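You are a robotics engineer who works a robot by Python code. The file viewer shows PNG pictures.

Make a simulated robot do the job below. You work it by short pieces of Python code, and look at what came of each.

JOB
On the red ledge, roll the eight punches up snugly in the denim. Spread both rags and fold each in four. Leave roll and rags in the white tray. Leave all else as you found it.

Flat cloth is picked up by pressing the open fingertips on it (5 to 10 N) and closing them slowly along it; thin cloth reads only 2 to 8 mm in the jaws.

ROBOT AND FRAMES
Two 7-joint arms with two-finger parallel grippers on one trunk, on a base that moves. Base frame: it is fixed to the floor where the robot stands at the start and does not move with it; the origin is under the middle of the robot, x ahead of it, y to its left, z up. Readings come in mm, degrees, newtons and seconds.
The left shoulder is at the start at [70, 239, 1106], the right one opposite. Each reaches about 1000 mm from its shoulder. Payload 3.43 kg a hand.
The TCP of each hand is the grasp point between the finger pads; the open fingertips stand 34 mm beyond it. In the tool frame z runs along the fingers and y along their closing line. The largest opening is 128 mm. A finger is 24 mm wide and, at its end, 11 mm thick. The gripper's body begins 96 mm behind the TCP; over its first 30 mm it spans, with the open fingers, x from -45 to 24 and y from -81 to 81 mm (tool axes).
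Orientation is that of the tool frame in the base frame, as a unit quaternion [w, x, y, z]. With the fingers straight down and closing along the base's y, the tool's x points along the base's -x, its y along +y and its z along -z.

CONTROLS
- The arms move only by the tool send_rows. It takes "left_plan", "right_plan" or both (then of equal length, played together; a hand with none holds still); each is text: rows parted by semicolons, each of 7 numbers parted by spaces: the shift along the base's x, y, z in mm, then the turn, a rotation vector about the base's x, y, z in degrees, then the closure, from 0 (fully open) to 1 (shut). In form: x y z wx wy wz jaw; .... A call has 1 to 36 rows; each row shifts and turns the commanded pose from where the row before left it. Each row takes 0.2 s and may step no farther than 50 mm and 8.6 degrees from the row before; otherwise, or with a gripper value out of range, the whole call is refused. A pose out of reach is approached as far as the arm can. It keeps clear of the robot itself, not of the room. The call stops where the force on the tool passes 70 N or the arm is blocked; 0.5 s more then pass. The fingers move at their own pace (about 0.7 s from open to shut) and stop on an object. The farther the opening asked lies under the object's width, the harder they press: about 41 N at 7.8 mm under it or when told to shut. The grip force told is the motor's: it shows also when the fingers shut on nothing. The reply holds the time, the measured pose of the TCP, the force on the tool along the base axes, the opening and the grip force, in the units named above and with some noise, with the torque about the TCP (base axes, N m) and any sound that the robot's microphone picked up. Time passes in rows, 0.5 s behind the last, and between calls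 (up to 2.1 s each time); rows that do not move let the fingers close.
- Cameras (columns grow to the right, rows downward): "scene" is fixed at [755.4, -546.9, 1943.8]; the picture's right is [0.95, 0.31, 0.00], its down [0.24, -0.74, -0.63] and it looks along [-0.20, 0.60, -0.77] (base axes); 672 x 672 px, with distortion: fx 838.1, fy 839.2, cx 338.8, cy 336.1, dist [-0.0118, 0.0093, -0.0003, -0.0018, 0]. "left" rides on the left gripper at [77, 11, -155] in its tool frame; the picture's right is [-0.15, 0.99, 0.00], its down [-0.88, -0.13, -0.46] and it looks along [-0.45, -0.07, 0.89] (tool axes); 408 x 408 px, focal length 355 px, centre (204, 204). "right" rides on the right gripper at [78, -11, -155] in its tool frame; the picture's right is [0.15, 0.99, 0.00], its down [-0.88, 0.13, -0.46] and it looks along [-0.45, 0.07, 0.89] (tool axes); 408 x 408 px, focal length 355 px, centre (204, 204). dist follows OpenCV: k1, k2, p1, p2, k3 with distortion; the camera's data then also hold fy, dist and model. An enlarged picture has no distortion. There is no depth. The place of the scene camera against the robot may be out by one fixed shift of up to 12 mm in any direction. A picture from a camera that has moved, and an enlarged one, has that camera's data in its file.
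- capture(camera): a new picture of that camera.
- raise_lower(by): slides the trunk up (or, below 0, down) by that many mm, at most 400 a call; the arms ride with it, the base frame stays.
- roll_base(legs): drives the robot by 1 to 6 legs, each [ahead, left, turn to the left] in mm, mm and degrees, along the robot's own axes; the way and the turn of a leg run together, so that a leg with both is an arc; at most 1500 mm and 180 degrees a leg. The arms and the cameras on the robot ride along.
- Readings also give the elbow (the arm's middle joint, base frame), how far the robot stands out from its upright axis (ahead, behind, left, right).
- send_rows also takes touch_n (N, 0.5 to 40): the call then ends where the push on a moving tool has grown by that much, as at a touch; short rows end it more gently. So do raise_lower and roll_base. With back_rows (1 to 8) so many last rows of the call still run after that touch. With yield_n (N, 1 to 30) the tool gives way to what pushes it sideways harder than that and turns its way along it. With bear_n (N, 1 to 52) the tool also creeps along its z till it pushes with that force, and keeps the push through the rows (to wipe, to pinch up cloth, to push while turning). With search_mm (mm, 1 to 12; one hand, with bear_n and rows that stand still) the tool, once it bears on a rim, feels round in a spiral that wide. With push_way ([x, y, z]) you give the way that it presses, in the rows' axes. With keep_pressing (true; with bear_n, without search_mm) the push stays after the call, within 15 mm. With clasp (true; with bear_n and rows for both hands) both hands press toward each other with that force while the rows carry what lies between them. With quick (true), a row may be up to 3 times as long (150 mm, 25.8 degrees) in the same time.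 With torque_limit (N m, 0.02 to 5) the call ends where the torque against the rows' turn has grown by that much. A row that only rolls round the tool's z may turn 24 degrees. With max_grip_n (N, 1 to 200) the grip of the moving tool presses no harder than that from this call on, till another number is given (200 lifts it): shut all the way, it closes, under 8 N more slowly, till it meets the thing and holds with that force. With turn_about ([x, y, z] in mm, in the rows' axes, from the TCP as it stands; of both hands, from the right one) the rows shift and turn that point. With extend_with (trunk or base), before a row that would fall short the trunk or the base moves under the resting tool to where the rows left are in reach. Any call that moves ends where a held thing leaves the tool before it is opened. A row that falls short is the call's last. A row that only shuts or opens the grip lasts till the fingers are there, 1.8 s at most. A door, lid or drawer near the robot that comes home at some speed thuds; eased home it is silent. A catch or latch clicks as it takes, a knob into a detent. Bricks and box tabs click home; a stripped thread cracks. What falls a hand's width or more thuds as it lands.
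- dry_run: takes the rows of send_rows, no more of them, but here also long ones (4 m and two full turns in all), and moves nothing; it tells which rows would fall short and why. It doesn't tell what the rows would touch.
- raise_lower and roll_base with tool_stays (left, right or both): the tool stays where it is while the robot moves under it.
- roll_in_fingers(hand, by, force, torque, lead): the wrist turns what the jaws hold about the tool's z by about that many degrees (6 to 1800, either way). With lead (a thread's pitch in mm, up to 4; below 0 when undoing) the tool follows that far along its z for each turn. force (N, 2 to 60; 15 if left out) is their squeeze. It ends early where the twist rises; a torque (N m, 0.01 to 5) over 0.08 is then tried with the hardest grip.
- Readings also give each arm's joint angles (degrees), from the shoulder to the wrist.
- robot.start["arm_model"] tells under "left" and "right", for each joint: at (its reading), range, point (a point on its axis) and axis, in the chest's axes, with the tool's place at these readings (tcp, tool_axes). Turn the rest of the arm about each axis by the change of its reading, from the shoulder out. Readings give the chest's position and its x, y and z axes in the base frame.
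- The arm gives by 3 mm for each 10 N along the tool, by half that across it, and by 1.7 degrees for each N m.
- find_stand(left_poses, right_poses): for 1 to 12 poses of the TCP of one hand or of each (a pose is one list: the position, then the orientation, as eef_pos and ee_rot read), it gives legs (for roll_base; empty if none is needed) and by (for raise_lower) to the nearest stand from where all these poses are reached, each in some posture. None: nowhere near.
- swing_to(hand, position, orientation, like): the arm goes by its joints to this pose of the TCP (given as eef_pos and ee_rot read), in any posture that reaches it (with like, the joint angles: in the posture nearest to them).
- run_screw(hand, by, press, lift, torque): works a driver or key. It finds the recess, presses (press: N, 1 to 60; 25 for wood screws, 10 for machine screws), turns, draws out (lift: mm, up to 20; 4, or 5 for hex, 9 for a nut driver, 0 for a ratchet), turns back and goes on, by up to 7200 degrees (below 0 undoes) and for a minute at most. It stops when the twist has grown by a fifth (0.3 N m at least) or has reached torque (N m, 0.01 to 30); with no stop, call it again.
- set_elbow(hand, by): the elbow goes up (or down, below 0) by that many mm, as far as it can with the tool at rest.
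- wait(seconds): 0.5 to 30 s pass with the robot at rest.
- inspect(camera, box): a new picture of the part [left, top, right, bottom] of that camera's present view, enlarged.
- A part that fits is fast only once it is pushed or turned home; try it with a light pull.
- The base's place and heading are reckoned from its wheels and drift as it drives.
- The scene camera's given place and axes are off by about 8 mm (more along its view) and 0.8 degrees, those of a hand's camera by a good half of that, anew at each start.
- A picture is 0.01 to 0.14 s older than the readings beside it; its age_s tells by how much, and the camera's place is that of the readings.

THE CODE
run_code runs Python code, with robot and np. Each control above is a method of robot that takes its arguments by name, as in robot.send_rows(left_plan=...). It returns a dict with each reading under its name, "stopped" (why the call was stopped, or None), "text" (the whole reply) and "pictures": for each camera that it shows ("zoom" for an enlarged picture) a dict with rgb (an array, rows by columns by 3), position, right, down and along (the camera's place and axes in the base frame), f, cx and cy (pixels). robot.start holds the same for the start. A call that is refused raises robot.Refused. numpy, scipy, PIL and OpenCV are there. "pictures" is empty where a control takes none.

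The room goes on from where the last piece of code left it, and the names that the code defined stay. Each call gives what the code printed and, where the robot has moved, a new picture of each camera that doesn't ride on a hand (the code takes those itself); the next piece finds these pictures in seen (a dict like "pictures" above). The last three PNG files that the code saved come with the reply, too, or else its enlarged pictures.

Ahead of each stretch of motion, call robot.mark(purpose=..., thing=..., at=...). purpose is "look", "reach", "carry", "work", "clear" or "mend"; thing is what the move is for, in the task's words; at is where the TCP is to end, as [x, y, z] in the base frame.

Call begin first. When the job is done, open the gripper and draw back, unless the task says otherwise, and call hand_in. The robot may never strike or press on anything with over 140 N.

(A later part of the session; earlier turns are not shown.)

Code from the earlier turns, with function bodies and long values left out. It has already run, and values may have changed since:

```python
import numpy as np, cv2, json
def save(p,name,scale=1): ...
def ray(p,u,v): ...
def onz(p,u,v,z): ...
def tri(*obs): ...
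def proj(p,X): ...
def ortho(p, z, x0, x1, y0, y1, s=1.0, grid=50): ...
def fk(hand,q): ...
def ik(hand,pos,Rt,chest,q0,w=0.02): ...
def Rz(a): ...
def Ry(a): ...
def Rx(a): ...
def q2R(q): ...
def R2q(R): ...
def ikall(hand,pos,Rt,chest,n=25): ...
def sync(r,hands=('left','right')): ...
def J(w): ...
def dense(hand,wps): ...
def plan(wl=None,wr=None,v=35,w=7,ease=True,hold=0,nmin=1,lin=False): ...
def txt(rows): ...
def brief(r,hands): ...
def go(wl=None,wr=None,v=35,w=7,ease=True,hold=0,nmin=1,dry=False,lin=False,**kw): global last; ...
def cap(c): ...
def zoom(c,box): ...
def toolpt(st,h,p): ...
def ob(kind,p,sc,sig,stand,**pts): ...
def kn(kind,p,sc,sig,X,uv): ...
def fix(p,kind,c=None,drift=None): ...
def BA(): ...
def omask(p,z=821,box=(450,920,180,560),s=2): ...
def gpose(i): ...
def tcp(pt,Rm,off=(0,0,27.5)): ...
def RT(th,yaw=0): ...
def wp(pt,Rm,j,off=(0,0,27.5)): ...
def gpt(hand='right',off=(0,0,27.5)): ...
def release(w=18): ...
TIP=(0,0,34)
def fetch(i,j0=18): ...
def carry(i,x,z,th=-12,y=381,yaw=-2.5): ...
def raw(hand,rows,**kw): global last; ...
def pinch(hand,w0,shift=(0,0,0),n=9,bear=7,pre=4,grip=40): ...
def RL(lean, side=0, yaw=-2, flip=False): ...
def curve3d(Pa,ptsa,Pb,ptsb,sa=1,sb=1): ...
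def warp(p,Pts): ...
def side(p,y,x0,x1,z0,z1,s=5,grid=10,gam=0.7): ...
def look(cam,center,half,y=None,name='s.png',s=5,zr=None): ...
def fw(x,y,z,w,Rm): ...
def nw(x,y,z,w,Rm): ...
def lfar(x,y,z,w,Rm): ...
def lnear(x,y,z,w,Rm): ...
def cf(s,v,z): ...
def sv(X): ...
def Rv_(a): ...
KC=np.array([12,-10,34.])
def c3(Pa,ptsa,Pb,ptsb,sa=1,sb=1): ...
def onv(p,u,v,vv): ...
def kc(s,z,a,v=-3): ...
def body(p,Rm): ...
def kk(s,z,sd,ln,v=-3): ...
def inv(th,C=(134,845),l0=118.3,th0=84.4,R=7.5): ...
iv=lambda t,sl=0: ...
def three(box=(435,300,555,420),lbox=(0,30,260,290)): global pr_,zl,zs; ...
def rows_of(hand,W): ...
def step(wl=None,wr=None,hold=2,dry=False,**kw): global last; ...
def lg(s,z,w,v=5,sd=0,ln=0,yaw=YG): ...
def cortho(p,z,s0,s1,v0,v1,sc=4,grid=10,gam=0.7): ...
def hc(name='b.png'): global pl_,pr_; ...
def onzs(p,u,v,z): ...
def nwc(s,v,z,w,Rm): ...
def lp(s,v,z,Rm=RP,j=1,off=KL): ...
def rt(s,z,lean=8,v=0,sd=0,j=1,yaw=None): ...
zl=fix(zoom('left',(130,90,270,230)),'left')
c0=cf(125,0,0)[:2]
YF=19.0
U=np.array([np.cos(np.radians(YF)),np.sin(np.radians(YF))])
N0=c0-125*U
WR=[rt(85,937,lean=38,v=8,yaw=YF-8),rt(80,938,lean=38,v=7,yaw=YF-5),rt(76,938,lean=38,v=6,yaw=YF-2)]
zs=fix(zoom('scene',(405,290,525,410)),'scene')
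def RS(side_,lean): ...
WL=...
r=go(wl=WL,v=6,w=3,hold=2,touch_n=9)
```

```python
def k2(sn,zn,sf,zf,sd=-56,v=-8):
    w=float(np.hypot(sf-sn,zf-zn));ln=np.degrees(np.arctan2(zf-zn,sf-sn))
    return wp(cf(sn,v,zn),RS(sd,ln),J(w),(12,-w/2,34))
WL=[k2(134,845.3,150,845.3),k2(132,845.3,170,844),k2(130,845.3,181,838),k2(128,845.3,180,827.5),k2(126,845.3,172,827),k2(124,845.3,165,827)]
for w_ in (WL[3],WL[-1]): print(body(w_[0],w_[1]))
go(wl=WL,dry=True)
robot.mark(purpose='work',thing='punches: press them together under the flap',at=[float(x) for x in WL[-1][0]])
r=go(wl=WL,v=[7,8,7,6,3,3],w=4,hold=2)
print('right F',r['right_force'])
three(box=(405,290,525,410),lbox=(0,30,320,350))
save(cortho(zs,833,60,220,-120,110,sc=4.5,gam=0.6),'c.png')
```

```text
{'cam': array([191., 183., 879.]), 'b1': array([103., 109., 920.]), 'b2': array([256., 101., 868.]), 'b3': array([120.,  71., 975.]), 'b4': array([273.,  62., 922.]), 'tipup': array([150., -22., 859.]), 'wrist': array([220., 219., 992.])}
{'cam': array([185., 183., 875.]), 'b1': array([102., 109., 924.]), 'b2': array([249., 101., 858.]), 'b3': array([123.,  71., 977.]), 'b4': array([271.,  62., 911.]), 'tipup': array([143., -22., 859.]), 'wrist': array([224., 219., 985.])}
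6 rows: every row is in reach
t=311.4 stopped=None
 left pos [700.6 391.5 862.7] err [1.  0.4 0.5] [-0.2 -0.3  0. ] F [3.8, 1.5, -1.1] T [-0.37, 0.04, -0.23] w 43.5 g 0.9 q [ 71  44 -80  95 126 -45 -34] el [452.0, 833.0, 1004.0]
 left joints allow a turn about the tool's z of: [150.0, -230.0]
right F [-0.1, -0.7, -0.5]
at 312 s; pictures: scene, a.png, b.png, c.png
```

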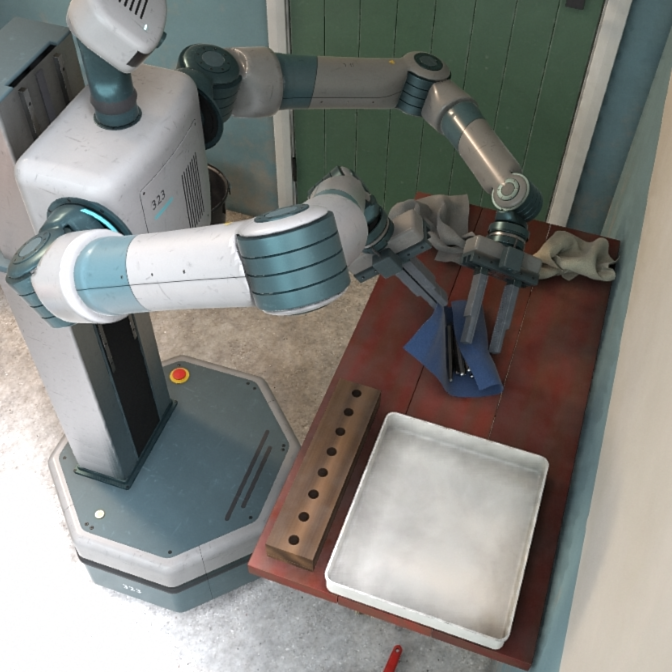

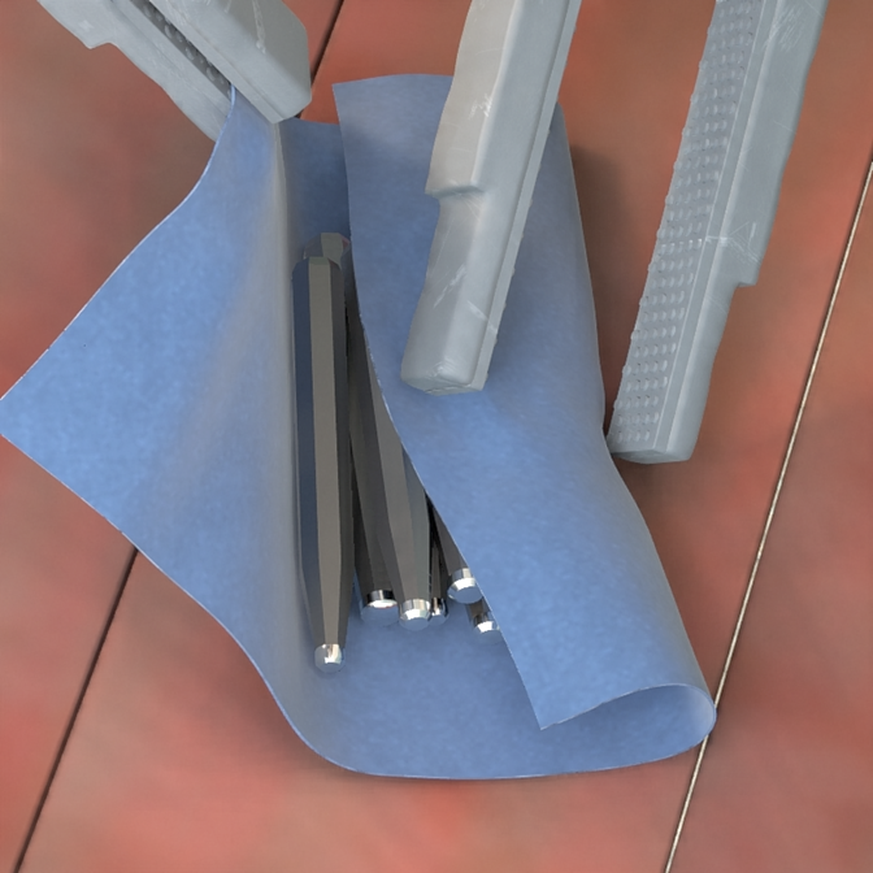

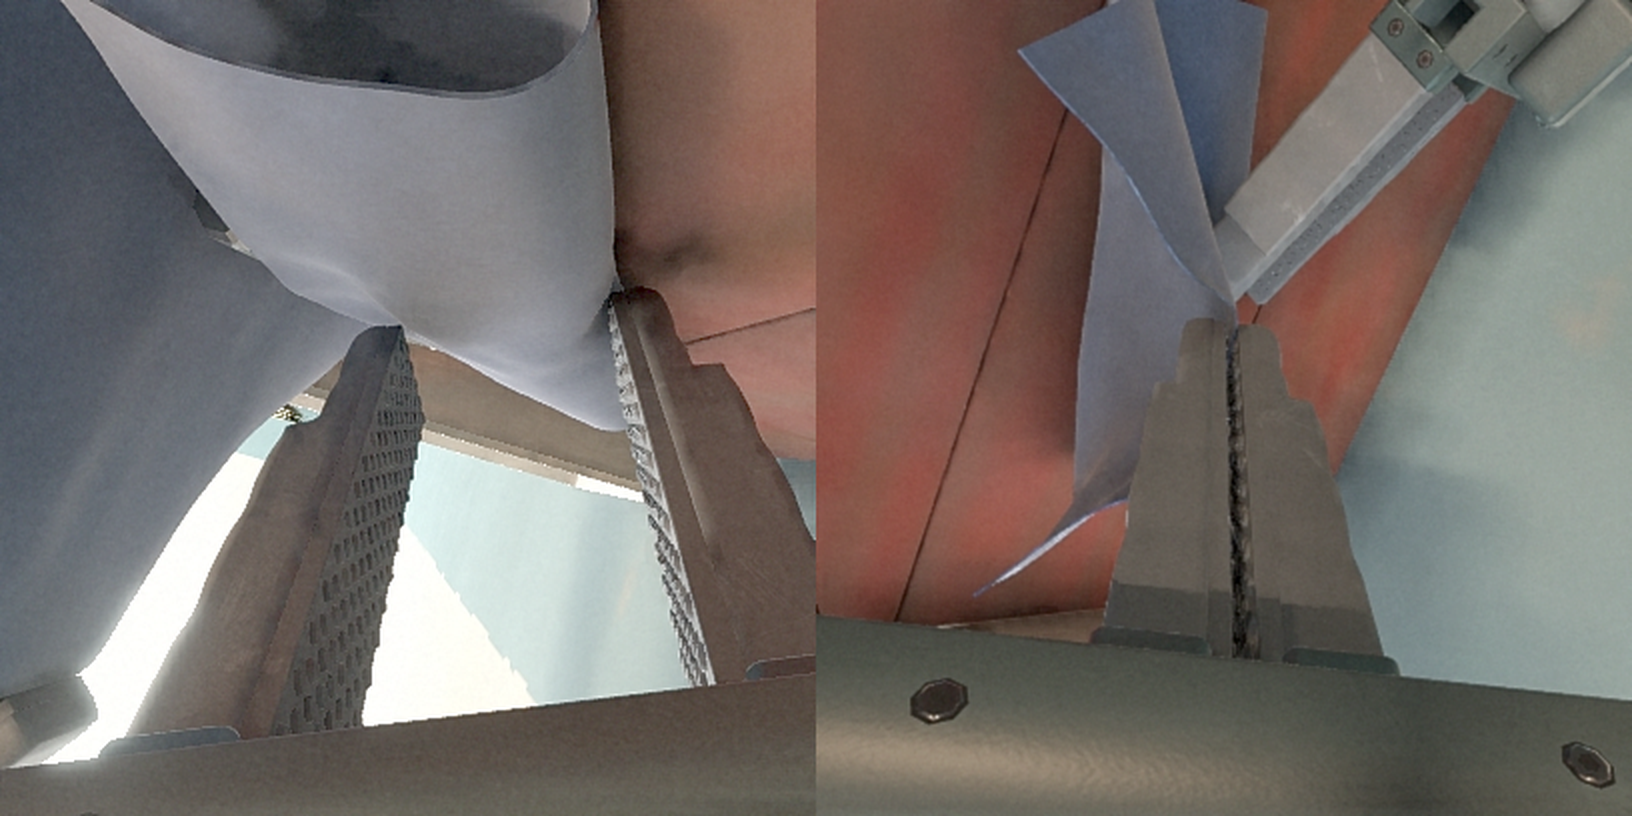

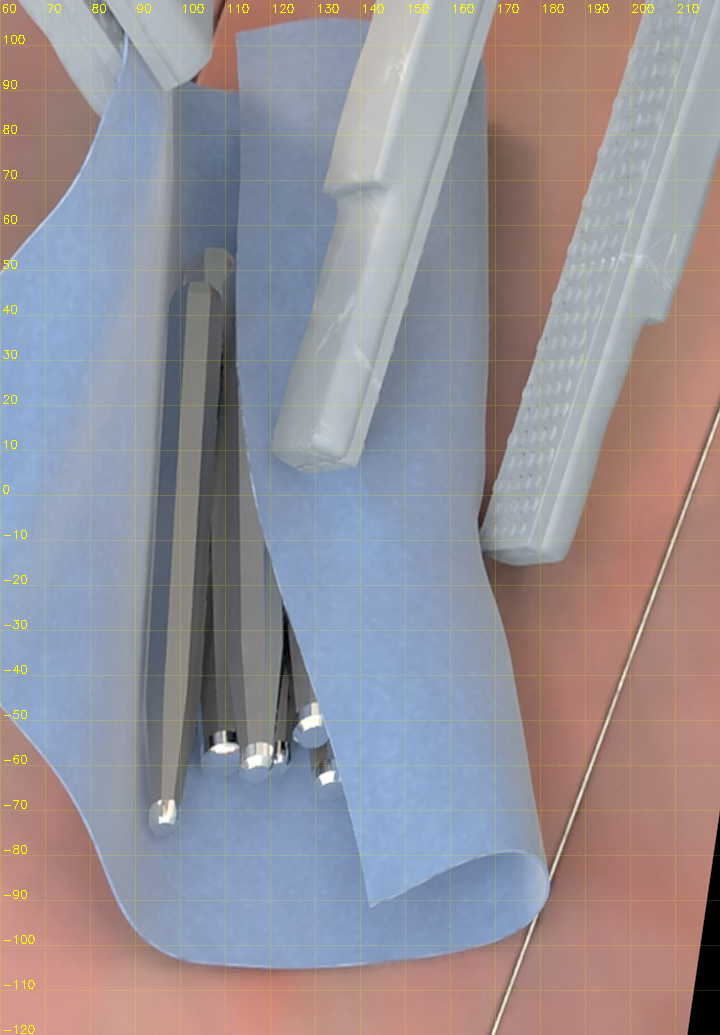

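```python
WL=[k2(126,849.5,164.5,827),k2(126,849.5,164,827),k2(126,849.5,163.5,827)]
WR=[rt(86,940,lean=35,v=5,yaw=YF-2),rt(99,943,lean=31,v=5,yaw=YF-1),rt(112,944,lean=27,v=5,yaw=YF-1)]
print(body(WL[-1][0],WL[-1][1]));print(body(WR[-1][0],WR[-1][1]))
robot.mark(purpose='work',thing='denim: draw the tail tight round the punches',at=[float(x) for x in WR[-1][0]])
r=go(wl=WL,wr=WR,v=6,w=3,hold=3)
three(box=(405,290,525,410),lbox=(0,0,320,320))
save(cortho(zs,833,60,220,-120,110,sc=4.5,gam=0.6),'c.png')
```

```text
{'cam': array([189., 183., 872.]), 'b1': array([113., 109., 931.]), 'b2': array([252., 101., 847.]), 'b3': array([140.,  71., 981.]), 'b4': array([279.,  62., 897.]), 'tipup': array([146., -22., 861.]), 'wrist': array([242., 219., 977.])}
{'cam': array([  37.,   83., 1117.]), 'b1': array([ -19.,   31., 1023.]), 'b2': array([ 126.,   29., 1097.]), 'b3': array([ -20.,  -38., 1023.]), 'b4': array([ 124.,  -40., 1097.]), 'tipup': array([103.,  -7., 939.]), 'wrist': array([ -17.,    7., 1197.])}
t=314.1 stopped=None
 left pos [704.1 392.6 862.9] err [1.4 0.4 0.4] [ 0.  -0.1 -0.2] F [3.5, 1.9, -1.1] T [-0.37, 0.01, -0.18] w 43.5 g 0.6 q [ 70  43 -79  91 131 -50 -33] el [457.0, 825.0, 997.0]
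 right pos [645.  365.6 973.5] err [ 0.6  0.9 -0.8] [-0.  -0.3  0.1] F [-0.6, -0.8, -1.5] T [0.13, 0.07, 0.05] w 1.7 g 19.3 q [ 122   12 -114  114  -96   59   -3] el [508.0, 22.0, 1321.0]
 left joints allow a turn about the tool's z of: [150.0, -230.0] | right joints allow a turn about the tool's z of: [180.0, -160.0]
at 314 s; pictures: scene, a.png, b.png, c.png
```

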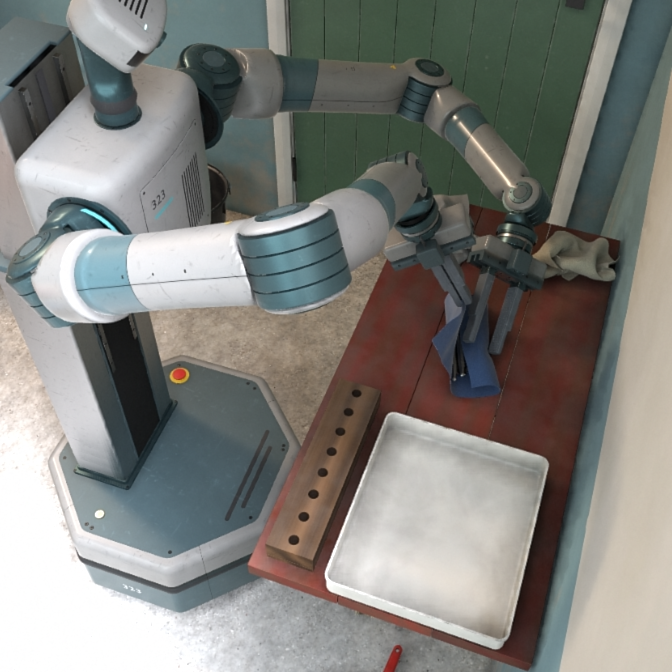

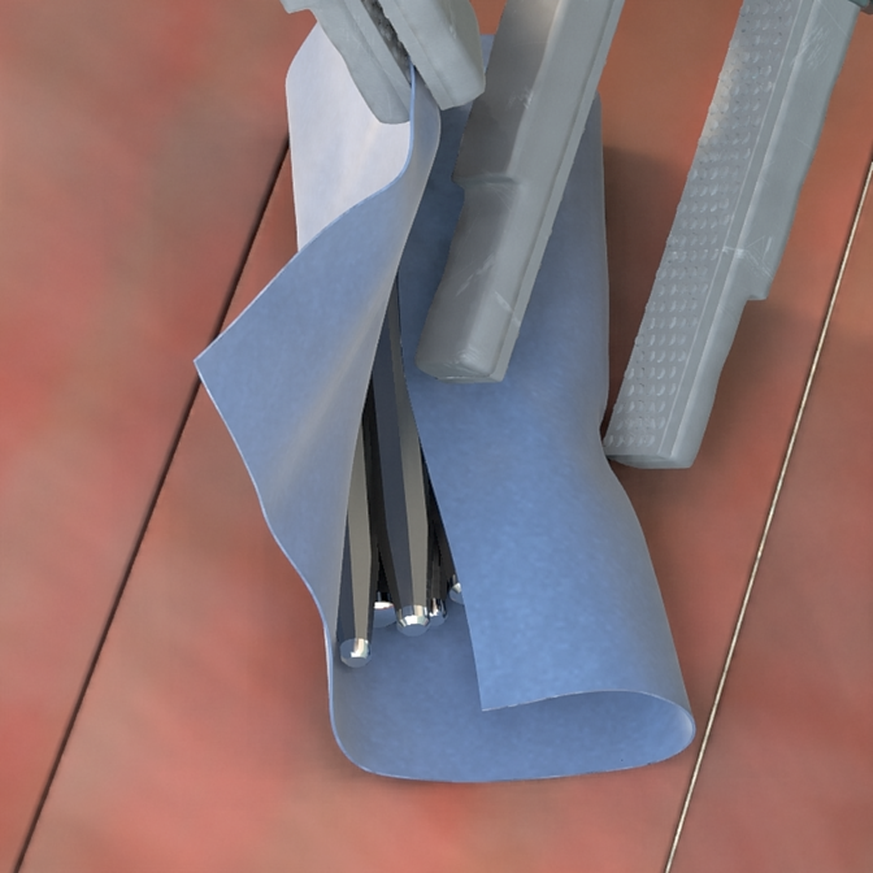

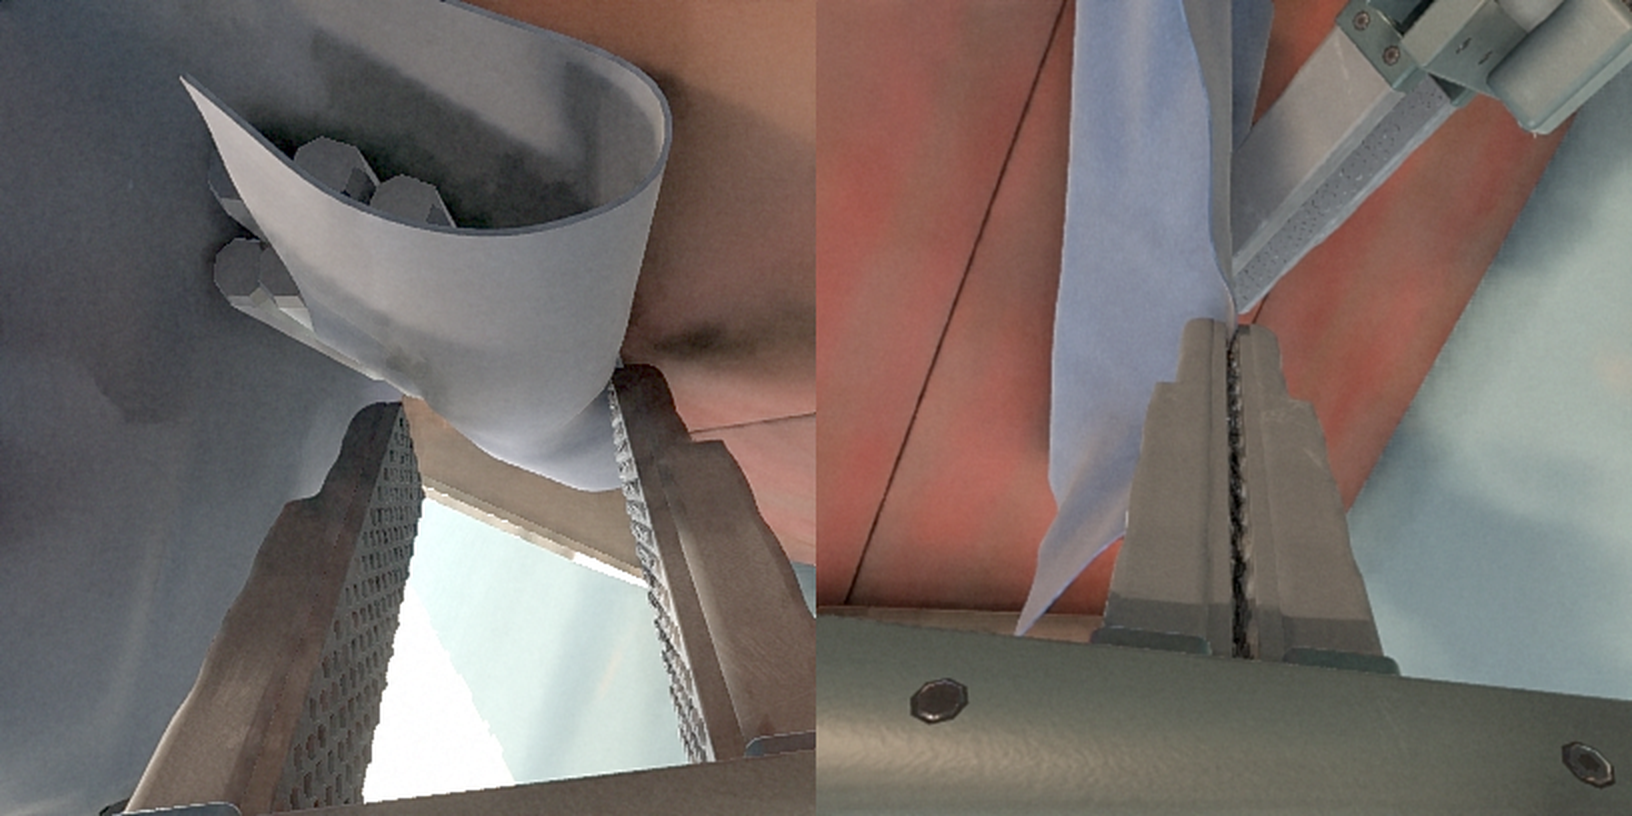

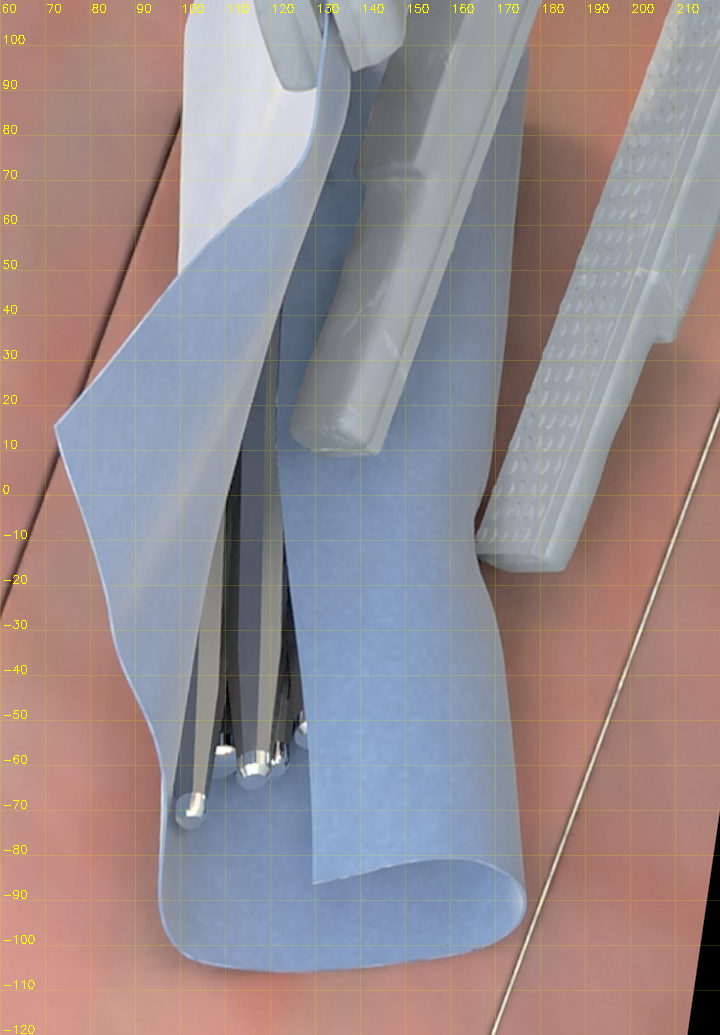

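```python
WR=[rt(120,947.5,lean=24,v=4,yaw=YF-1),rt(128,950,lean=21,v=3,yaw=YF-1)]
r=go(wr=WR,v=4,w=3,hold=3)
print('left F',r['left_force'])
three(box=(405,290,525,410),lbox=(0,0,260,260))
save(cortho(zs,833,60,220,-120,110,sc=4.5,gam=0.6),'c.png')
```

```text
t=316.3 stopped=None
 right pos [663.9 369.7 981.1] err [ 0.6  0.7 -0.6] [ 0.2 -0.   0.2] F [-0.7, -0.1, -1.5] T [0.01, 0.05, -0.01] w 1.7 g 19.1 q [ 120   11 -112  106  -86   62  -15] el [514.0, 27.0, 1311.0]
 right joints allow a turn about the tool's z of: [190.0, -150.0]
left F [3.5, 1.6, -1.7]
at 317 s; pictures: scene, a.png, b.png, c.png
```

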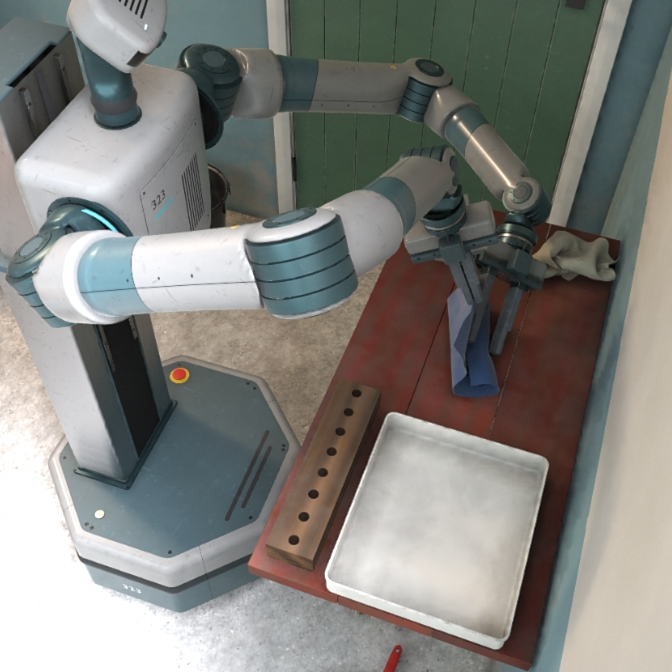

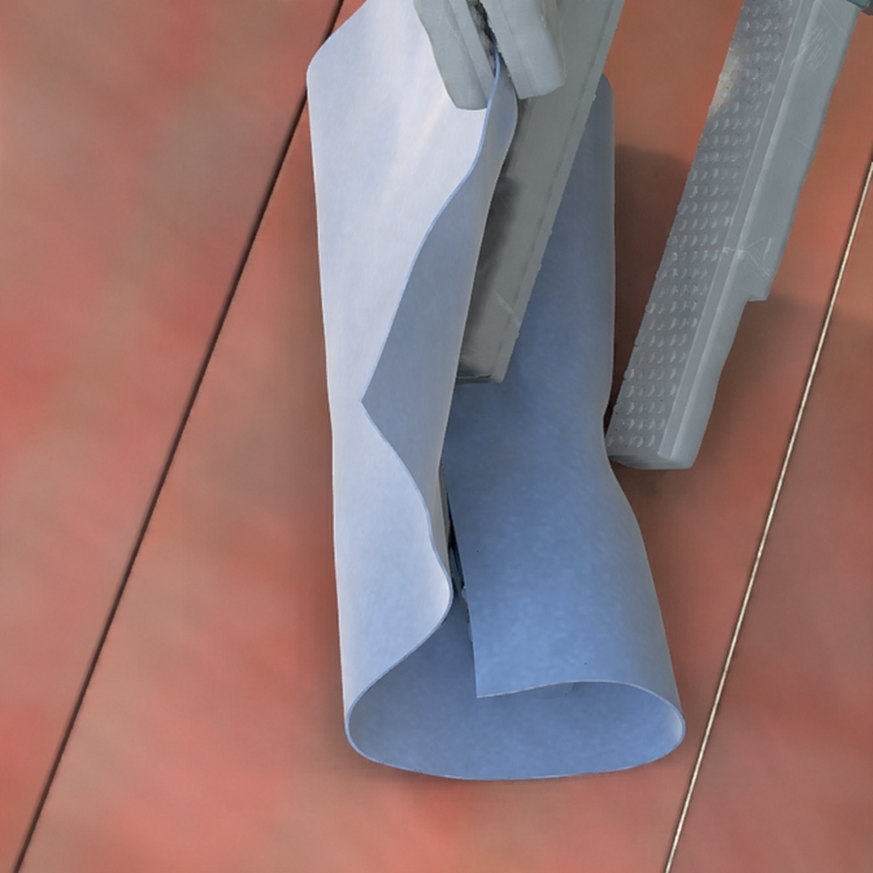

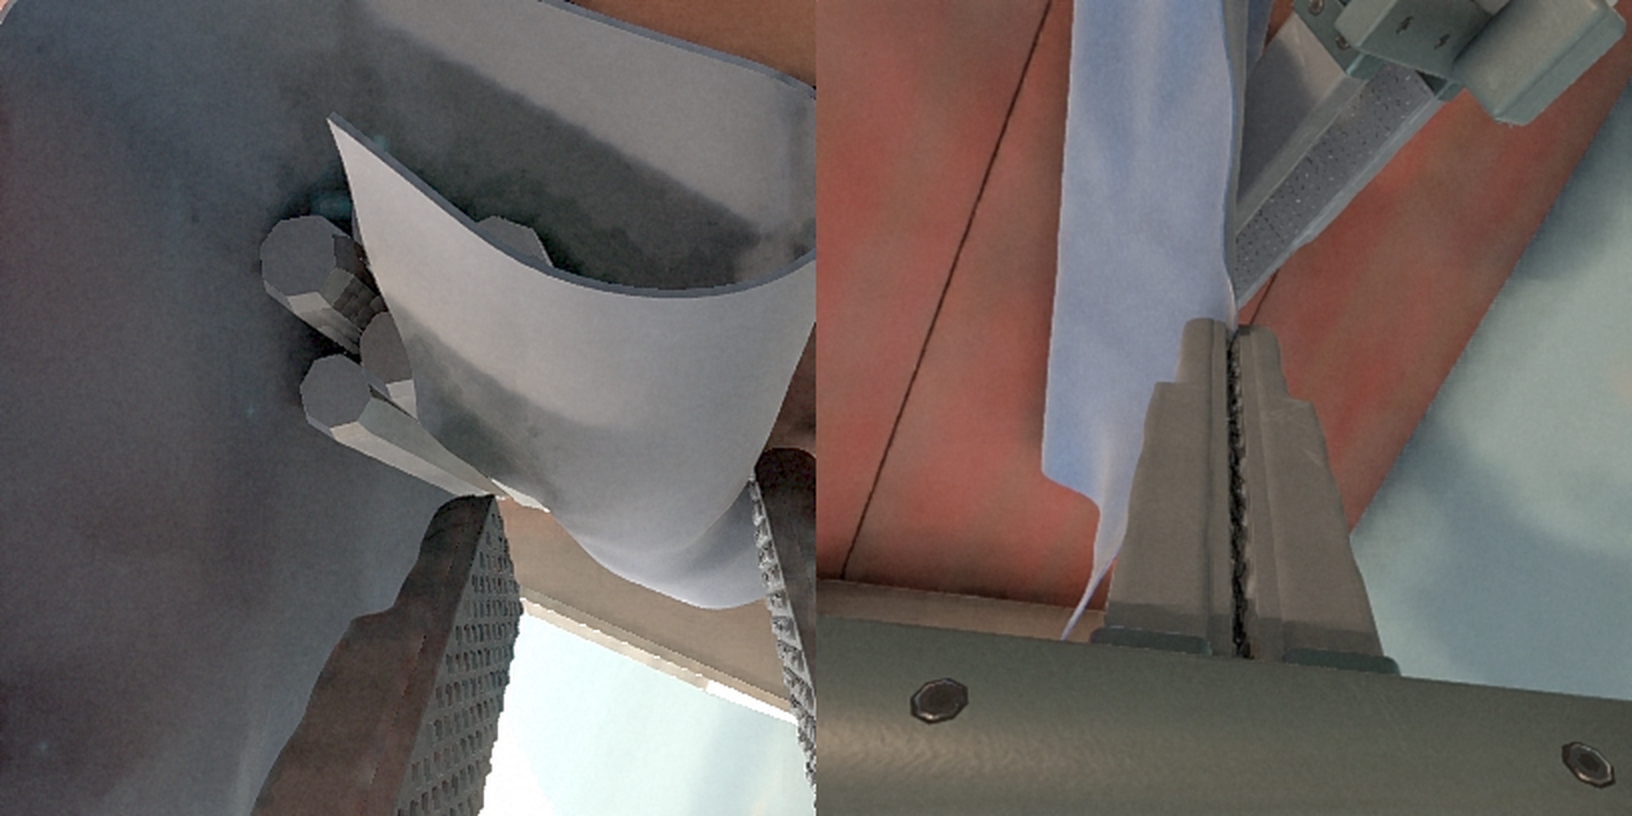

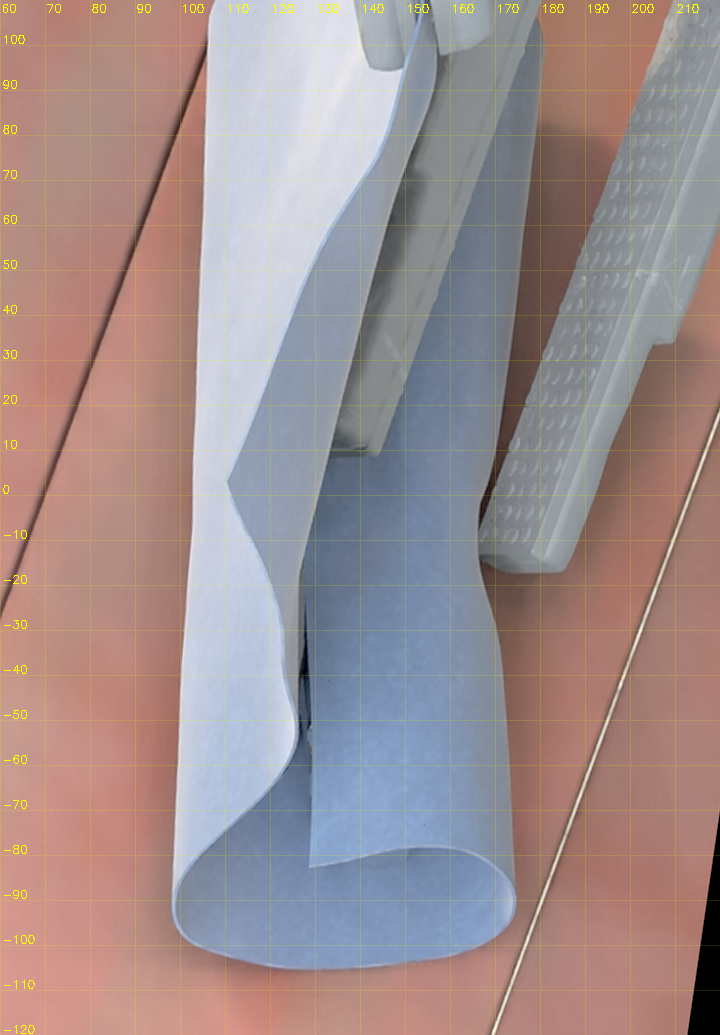

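```python
for nm,px,vv in [('b1',(305,255),52),('t1',(338,392),38),('t2',(388,345),43),('b3',(508,245),52),('corner',(330,118),88)]:
    print(nm,onv(zl,px[0]/2,px[1]/2,vv))
print(sv(tri((zl,330/2,118/2),(fix(zoom('scene',(405,290,525,410)),'scene'),0,0))[0]) if 0 else '')
for px in [(355,220),(385,300),(415,370),(420,425),(470,462),(550,512)]:
    print(px,[np.round(onv(zl,px[0]/2,px[1]/2,vv)) for vv in (60,30,0,-30)])
print(onv(zs,478/1.3,697/1.3,-100),onv(zs,570/1.3,682/1.3,-100))
```

```text
b1 [111.7  52.  838.3]
t1 [116.   38.  850.9]
t2 [122.4  43.  843.3]
b3 [136.  52. 828.]
corner [130.8  88.  834.7]

(355, 220) [array([121.,  60., 834.]), array([103.,  30., 825.]), array([ 85.,   0., 816.]), array([ 67., -30., 807.])]
(385, 300) [array([128.,  60., 842.]), array([113.,  30., 835.]), array([ 97.,   0., 827.]), array([ 81., -30., 820.])]
(415, 370) [array([135.,  60., 848.]), array([121.,  30., 843.]), array([107.,   0., 837.]), array([ 93., -30., 831.])]
(420, 425) [array([139.,  60., 854.]), array([125.,  30., 850.]), array([112.,   0., 845.]), array([ 99., -30., 841.])]
(470, 462) [array([146.,  60., 856.]), array([135.,  30., 852.]), array([123.,  -0., 848.]), array([112., -30., 844.])]
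(550, 512) [array([157.,  60., 858.]), array([148.,  30., 854.]), array([140.,   0., 851.]), array([131., -30., 847.])]
[ 124.1 -100.   857.1] [ 143.7 -100.   862.7]
at 317 s; pictures: none, as the robot has not moved
```

```python
WR=[rt(110,944,lean=24,v=4,yaw=YF-1),rt(91,937.5,lean=26,v=4,yaw=YF-1)]
robot.mark(purpose='work',thing='denim: iron the flap over the punches',at=[float(x) for x in k2(124,851,135,845.5)[0]])
r=go(wr=WR,v=9,w=3,hold=1)
zl=fix(zoom('left',(0,0,260,260)),'left'); save((255*(zl['rgb']/255.)**0.6).astype(np.uint8),'c.png',2)
WL=[k2(125,853,163,832),k2(124,854,158,835.5),k2(123,854,150,838.5),k2(123,853,143,841),k2(123,852,139,844.5),k2(123,850,134,845.5)]
go(wl=WL,dry=True)
r=go(wl=WL,v=5,w=3,hold=2,touch_n=9)
print('right F',r['right_force'])
three(box=(405,290,525,410),lbox=(0,0,300,300))
```

```text
t=319.0 stopped=None
 right pos [626.8 358.2 967.9] err [ 1.4  1.1 -0.2] [0.1 0.4 0.1] F [0.9, -0.2, 0.4] T [0.04, 0.25, 0.07] w 1.7 g 19.3 q [ 123   12 -114  117  -95   59   -1] el [505.0, 18.0, 1324.0]
 right joints allow a turn about the tool's z of: [180.0, -170.0]
4 rows: every row is in reach
t=321.7 stopped=None
 left pos [684.3 387.2 874.3] err [0.9 0.8 0.2] [-0.4  0.1 -0.1] F [2.4, 1.0, -1.6] T [-0.42, 0.09, -0.29] w 11.6 g 0.2 q [ 73  46 -82 100 124 -43 -31] el [447.0, 842.0, 1014.0]
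 left joints allow a turn about the tool's z of: [150.0, -230.0]
right F [0.8, -0.7, 0.7]
at 322 s; pictures: scene, c.png, a.png, b.png
```

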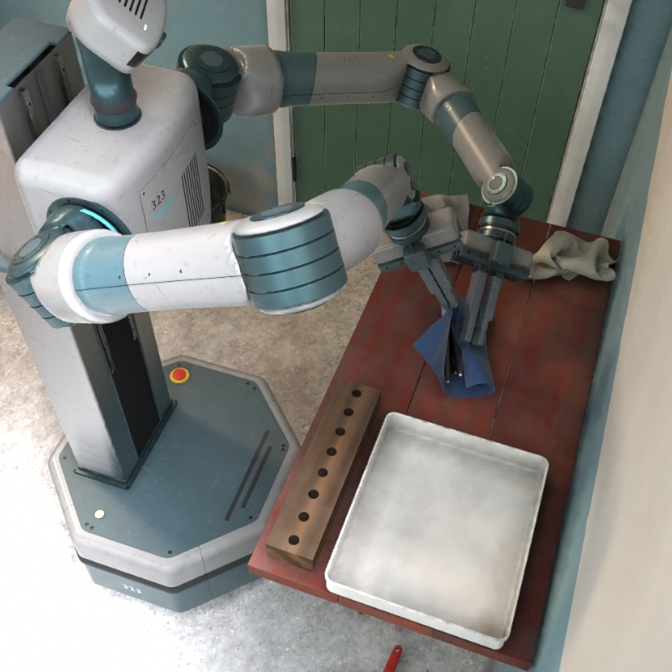

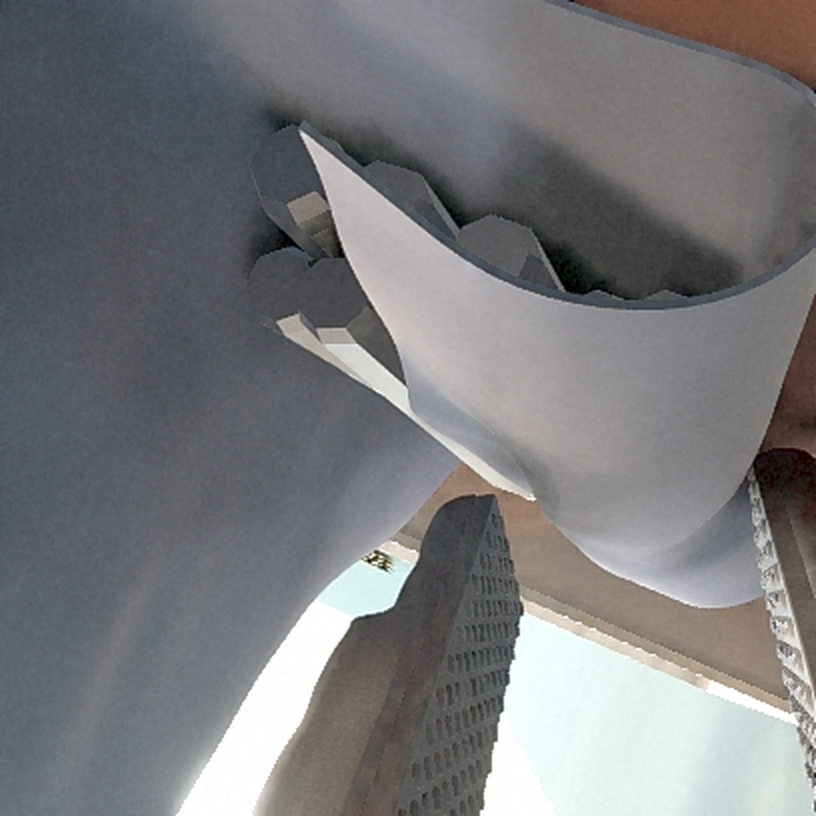

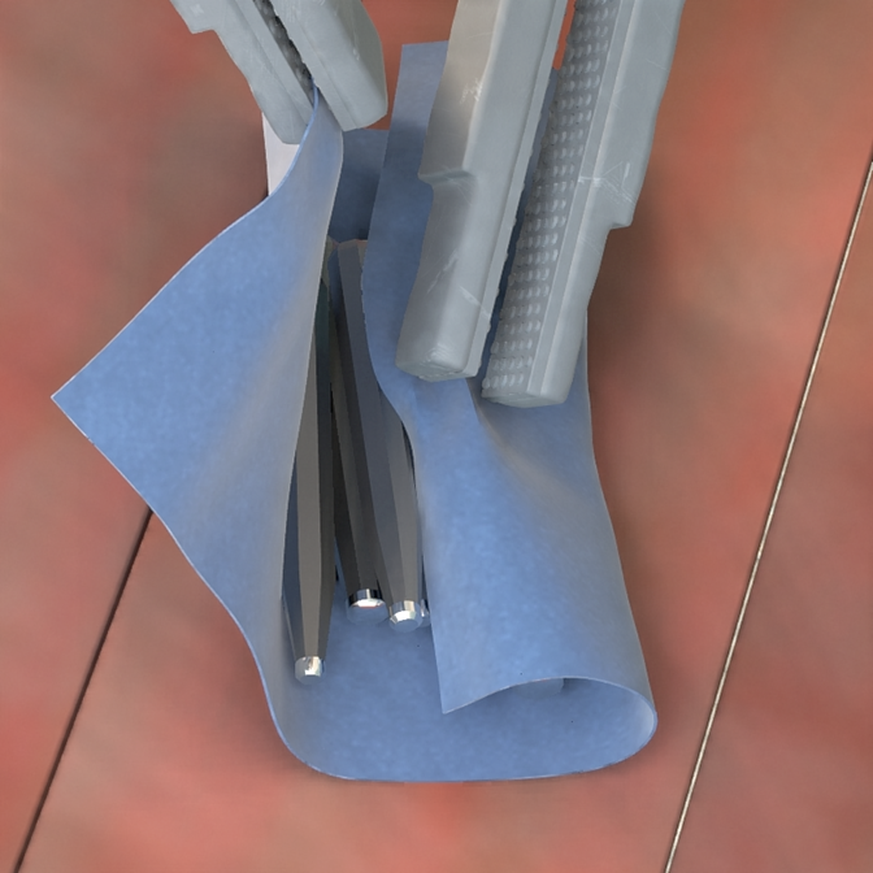

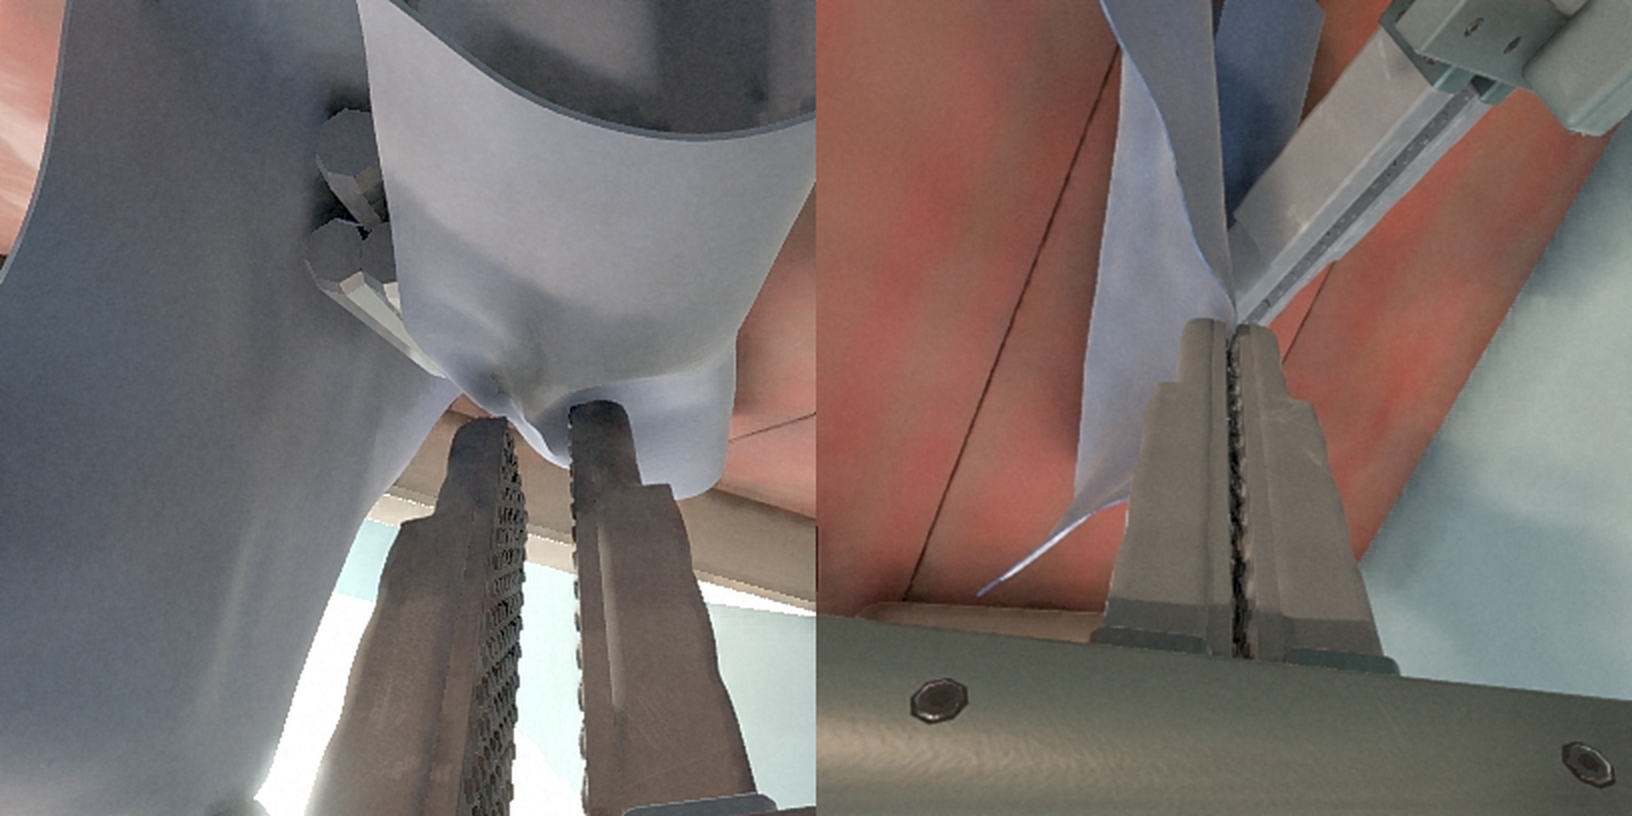

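```python
iv=lambda t,sl=0: inv(t,C=(103,840),l0=103-sl,th0=99,R=7.5)
WR=[rt(*iv(t,sl),lean=l,v=v_,yaw=YF-1) for t,sl,l,v_ in [(95,0,22,3),(106,0,16,2),(117,0.3,10,1),(129,1,5,0)]]
print([np.round(iv(t),1) for t in (95,106,117,129)])
robot.mark(purpose='work',thing='denim: wrap the tail over the punches',at=[float(x) for x in WR[-1][0]])
r=go(wr=WR,v=13,w=4,hold=2)
print('left F',r['left_force'])
three(box=(415,290,535,410),lbox=(0,0,300,300))
```

```text
[array([104.6, 943.8]), array([123.9, 940.2]), array([142. , 933.1]), array([159.5, 921.7])]
t=324.6 stopped=None
 right pos [702.1 379.7 953.9] err [-0.2  0.6 -0.9] [ 0.  -0.1  0. ] F [-1.4, 0.0, 0.4] T [0.0, 0.01, 0.0] w 1.7 g 19.2 q [ 113    5 -111   83  -68   72  -36] el [540.0, 71.0, 1264.0]
 right joints allow a turn about the tool's z of: [230.0, -130.0]
left F [2.6, 1.1, -2.4]
at 325 s; pictures: scene, a.png, b.png
```

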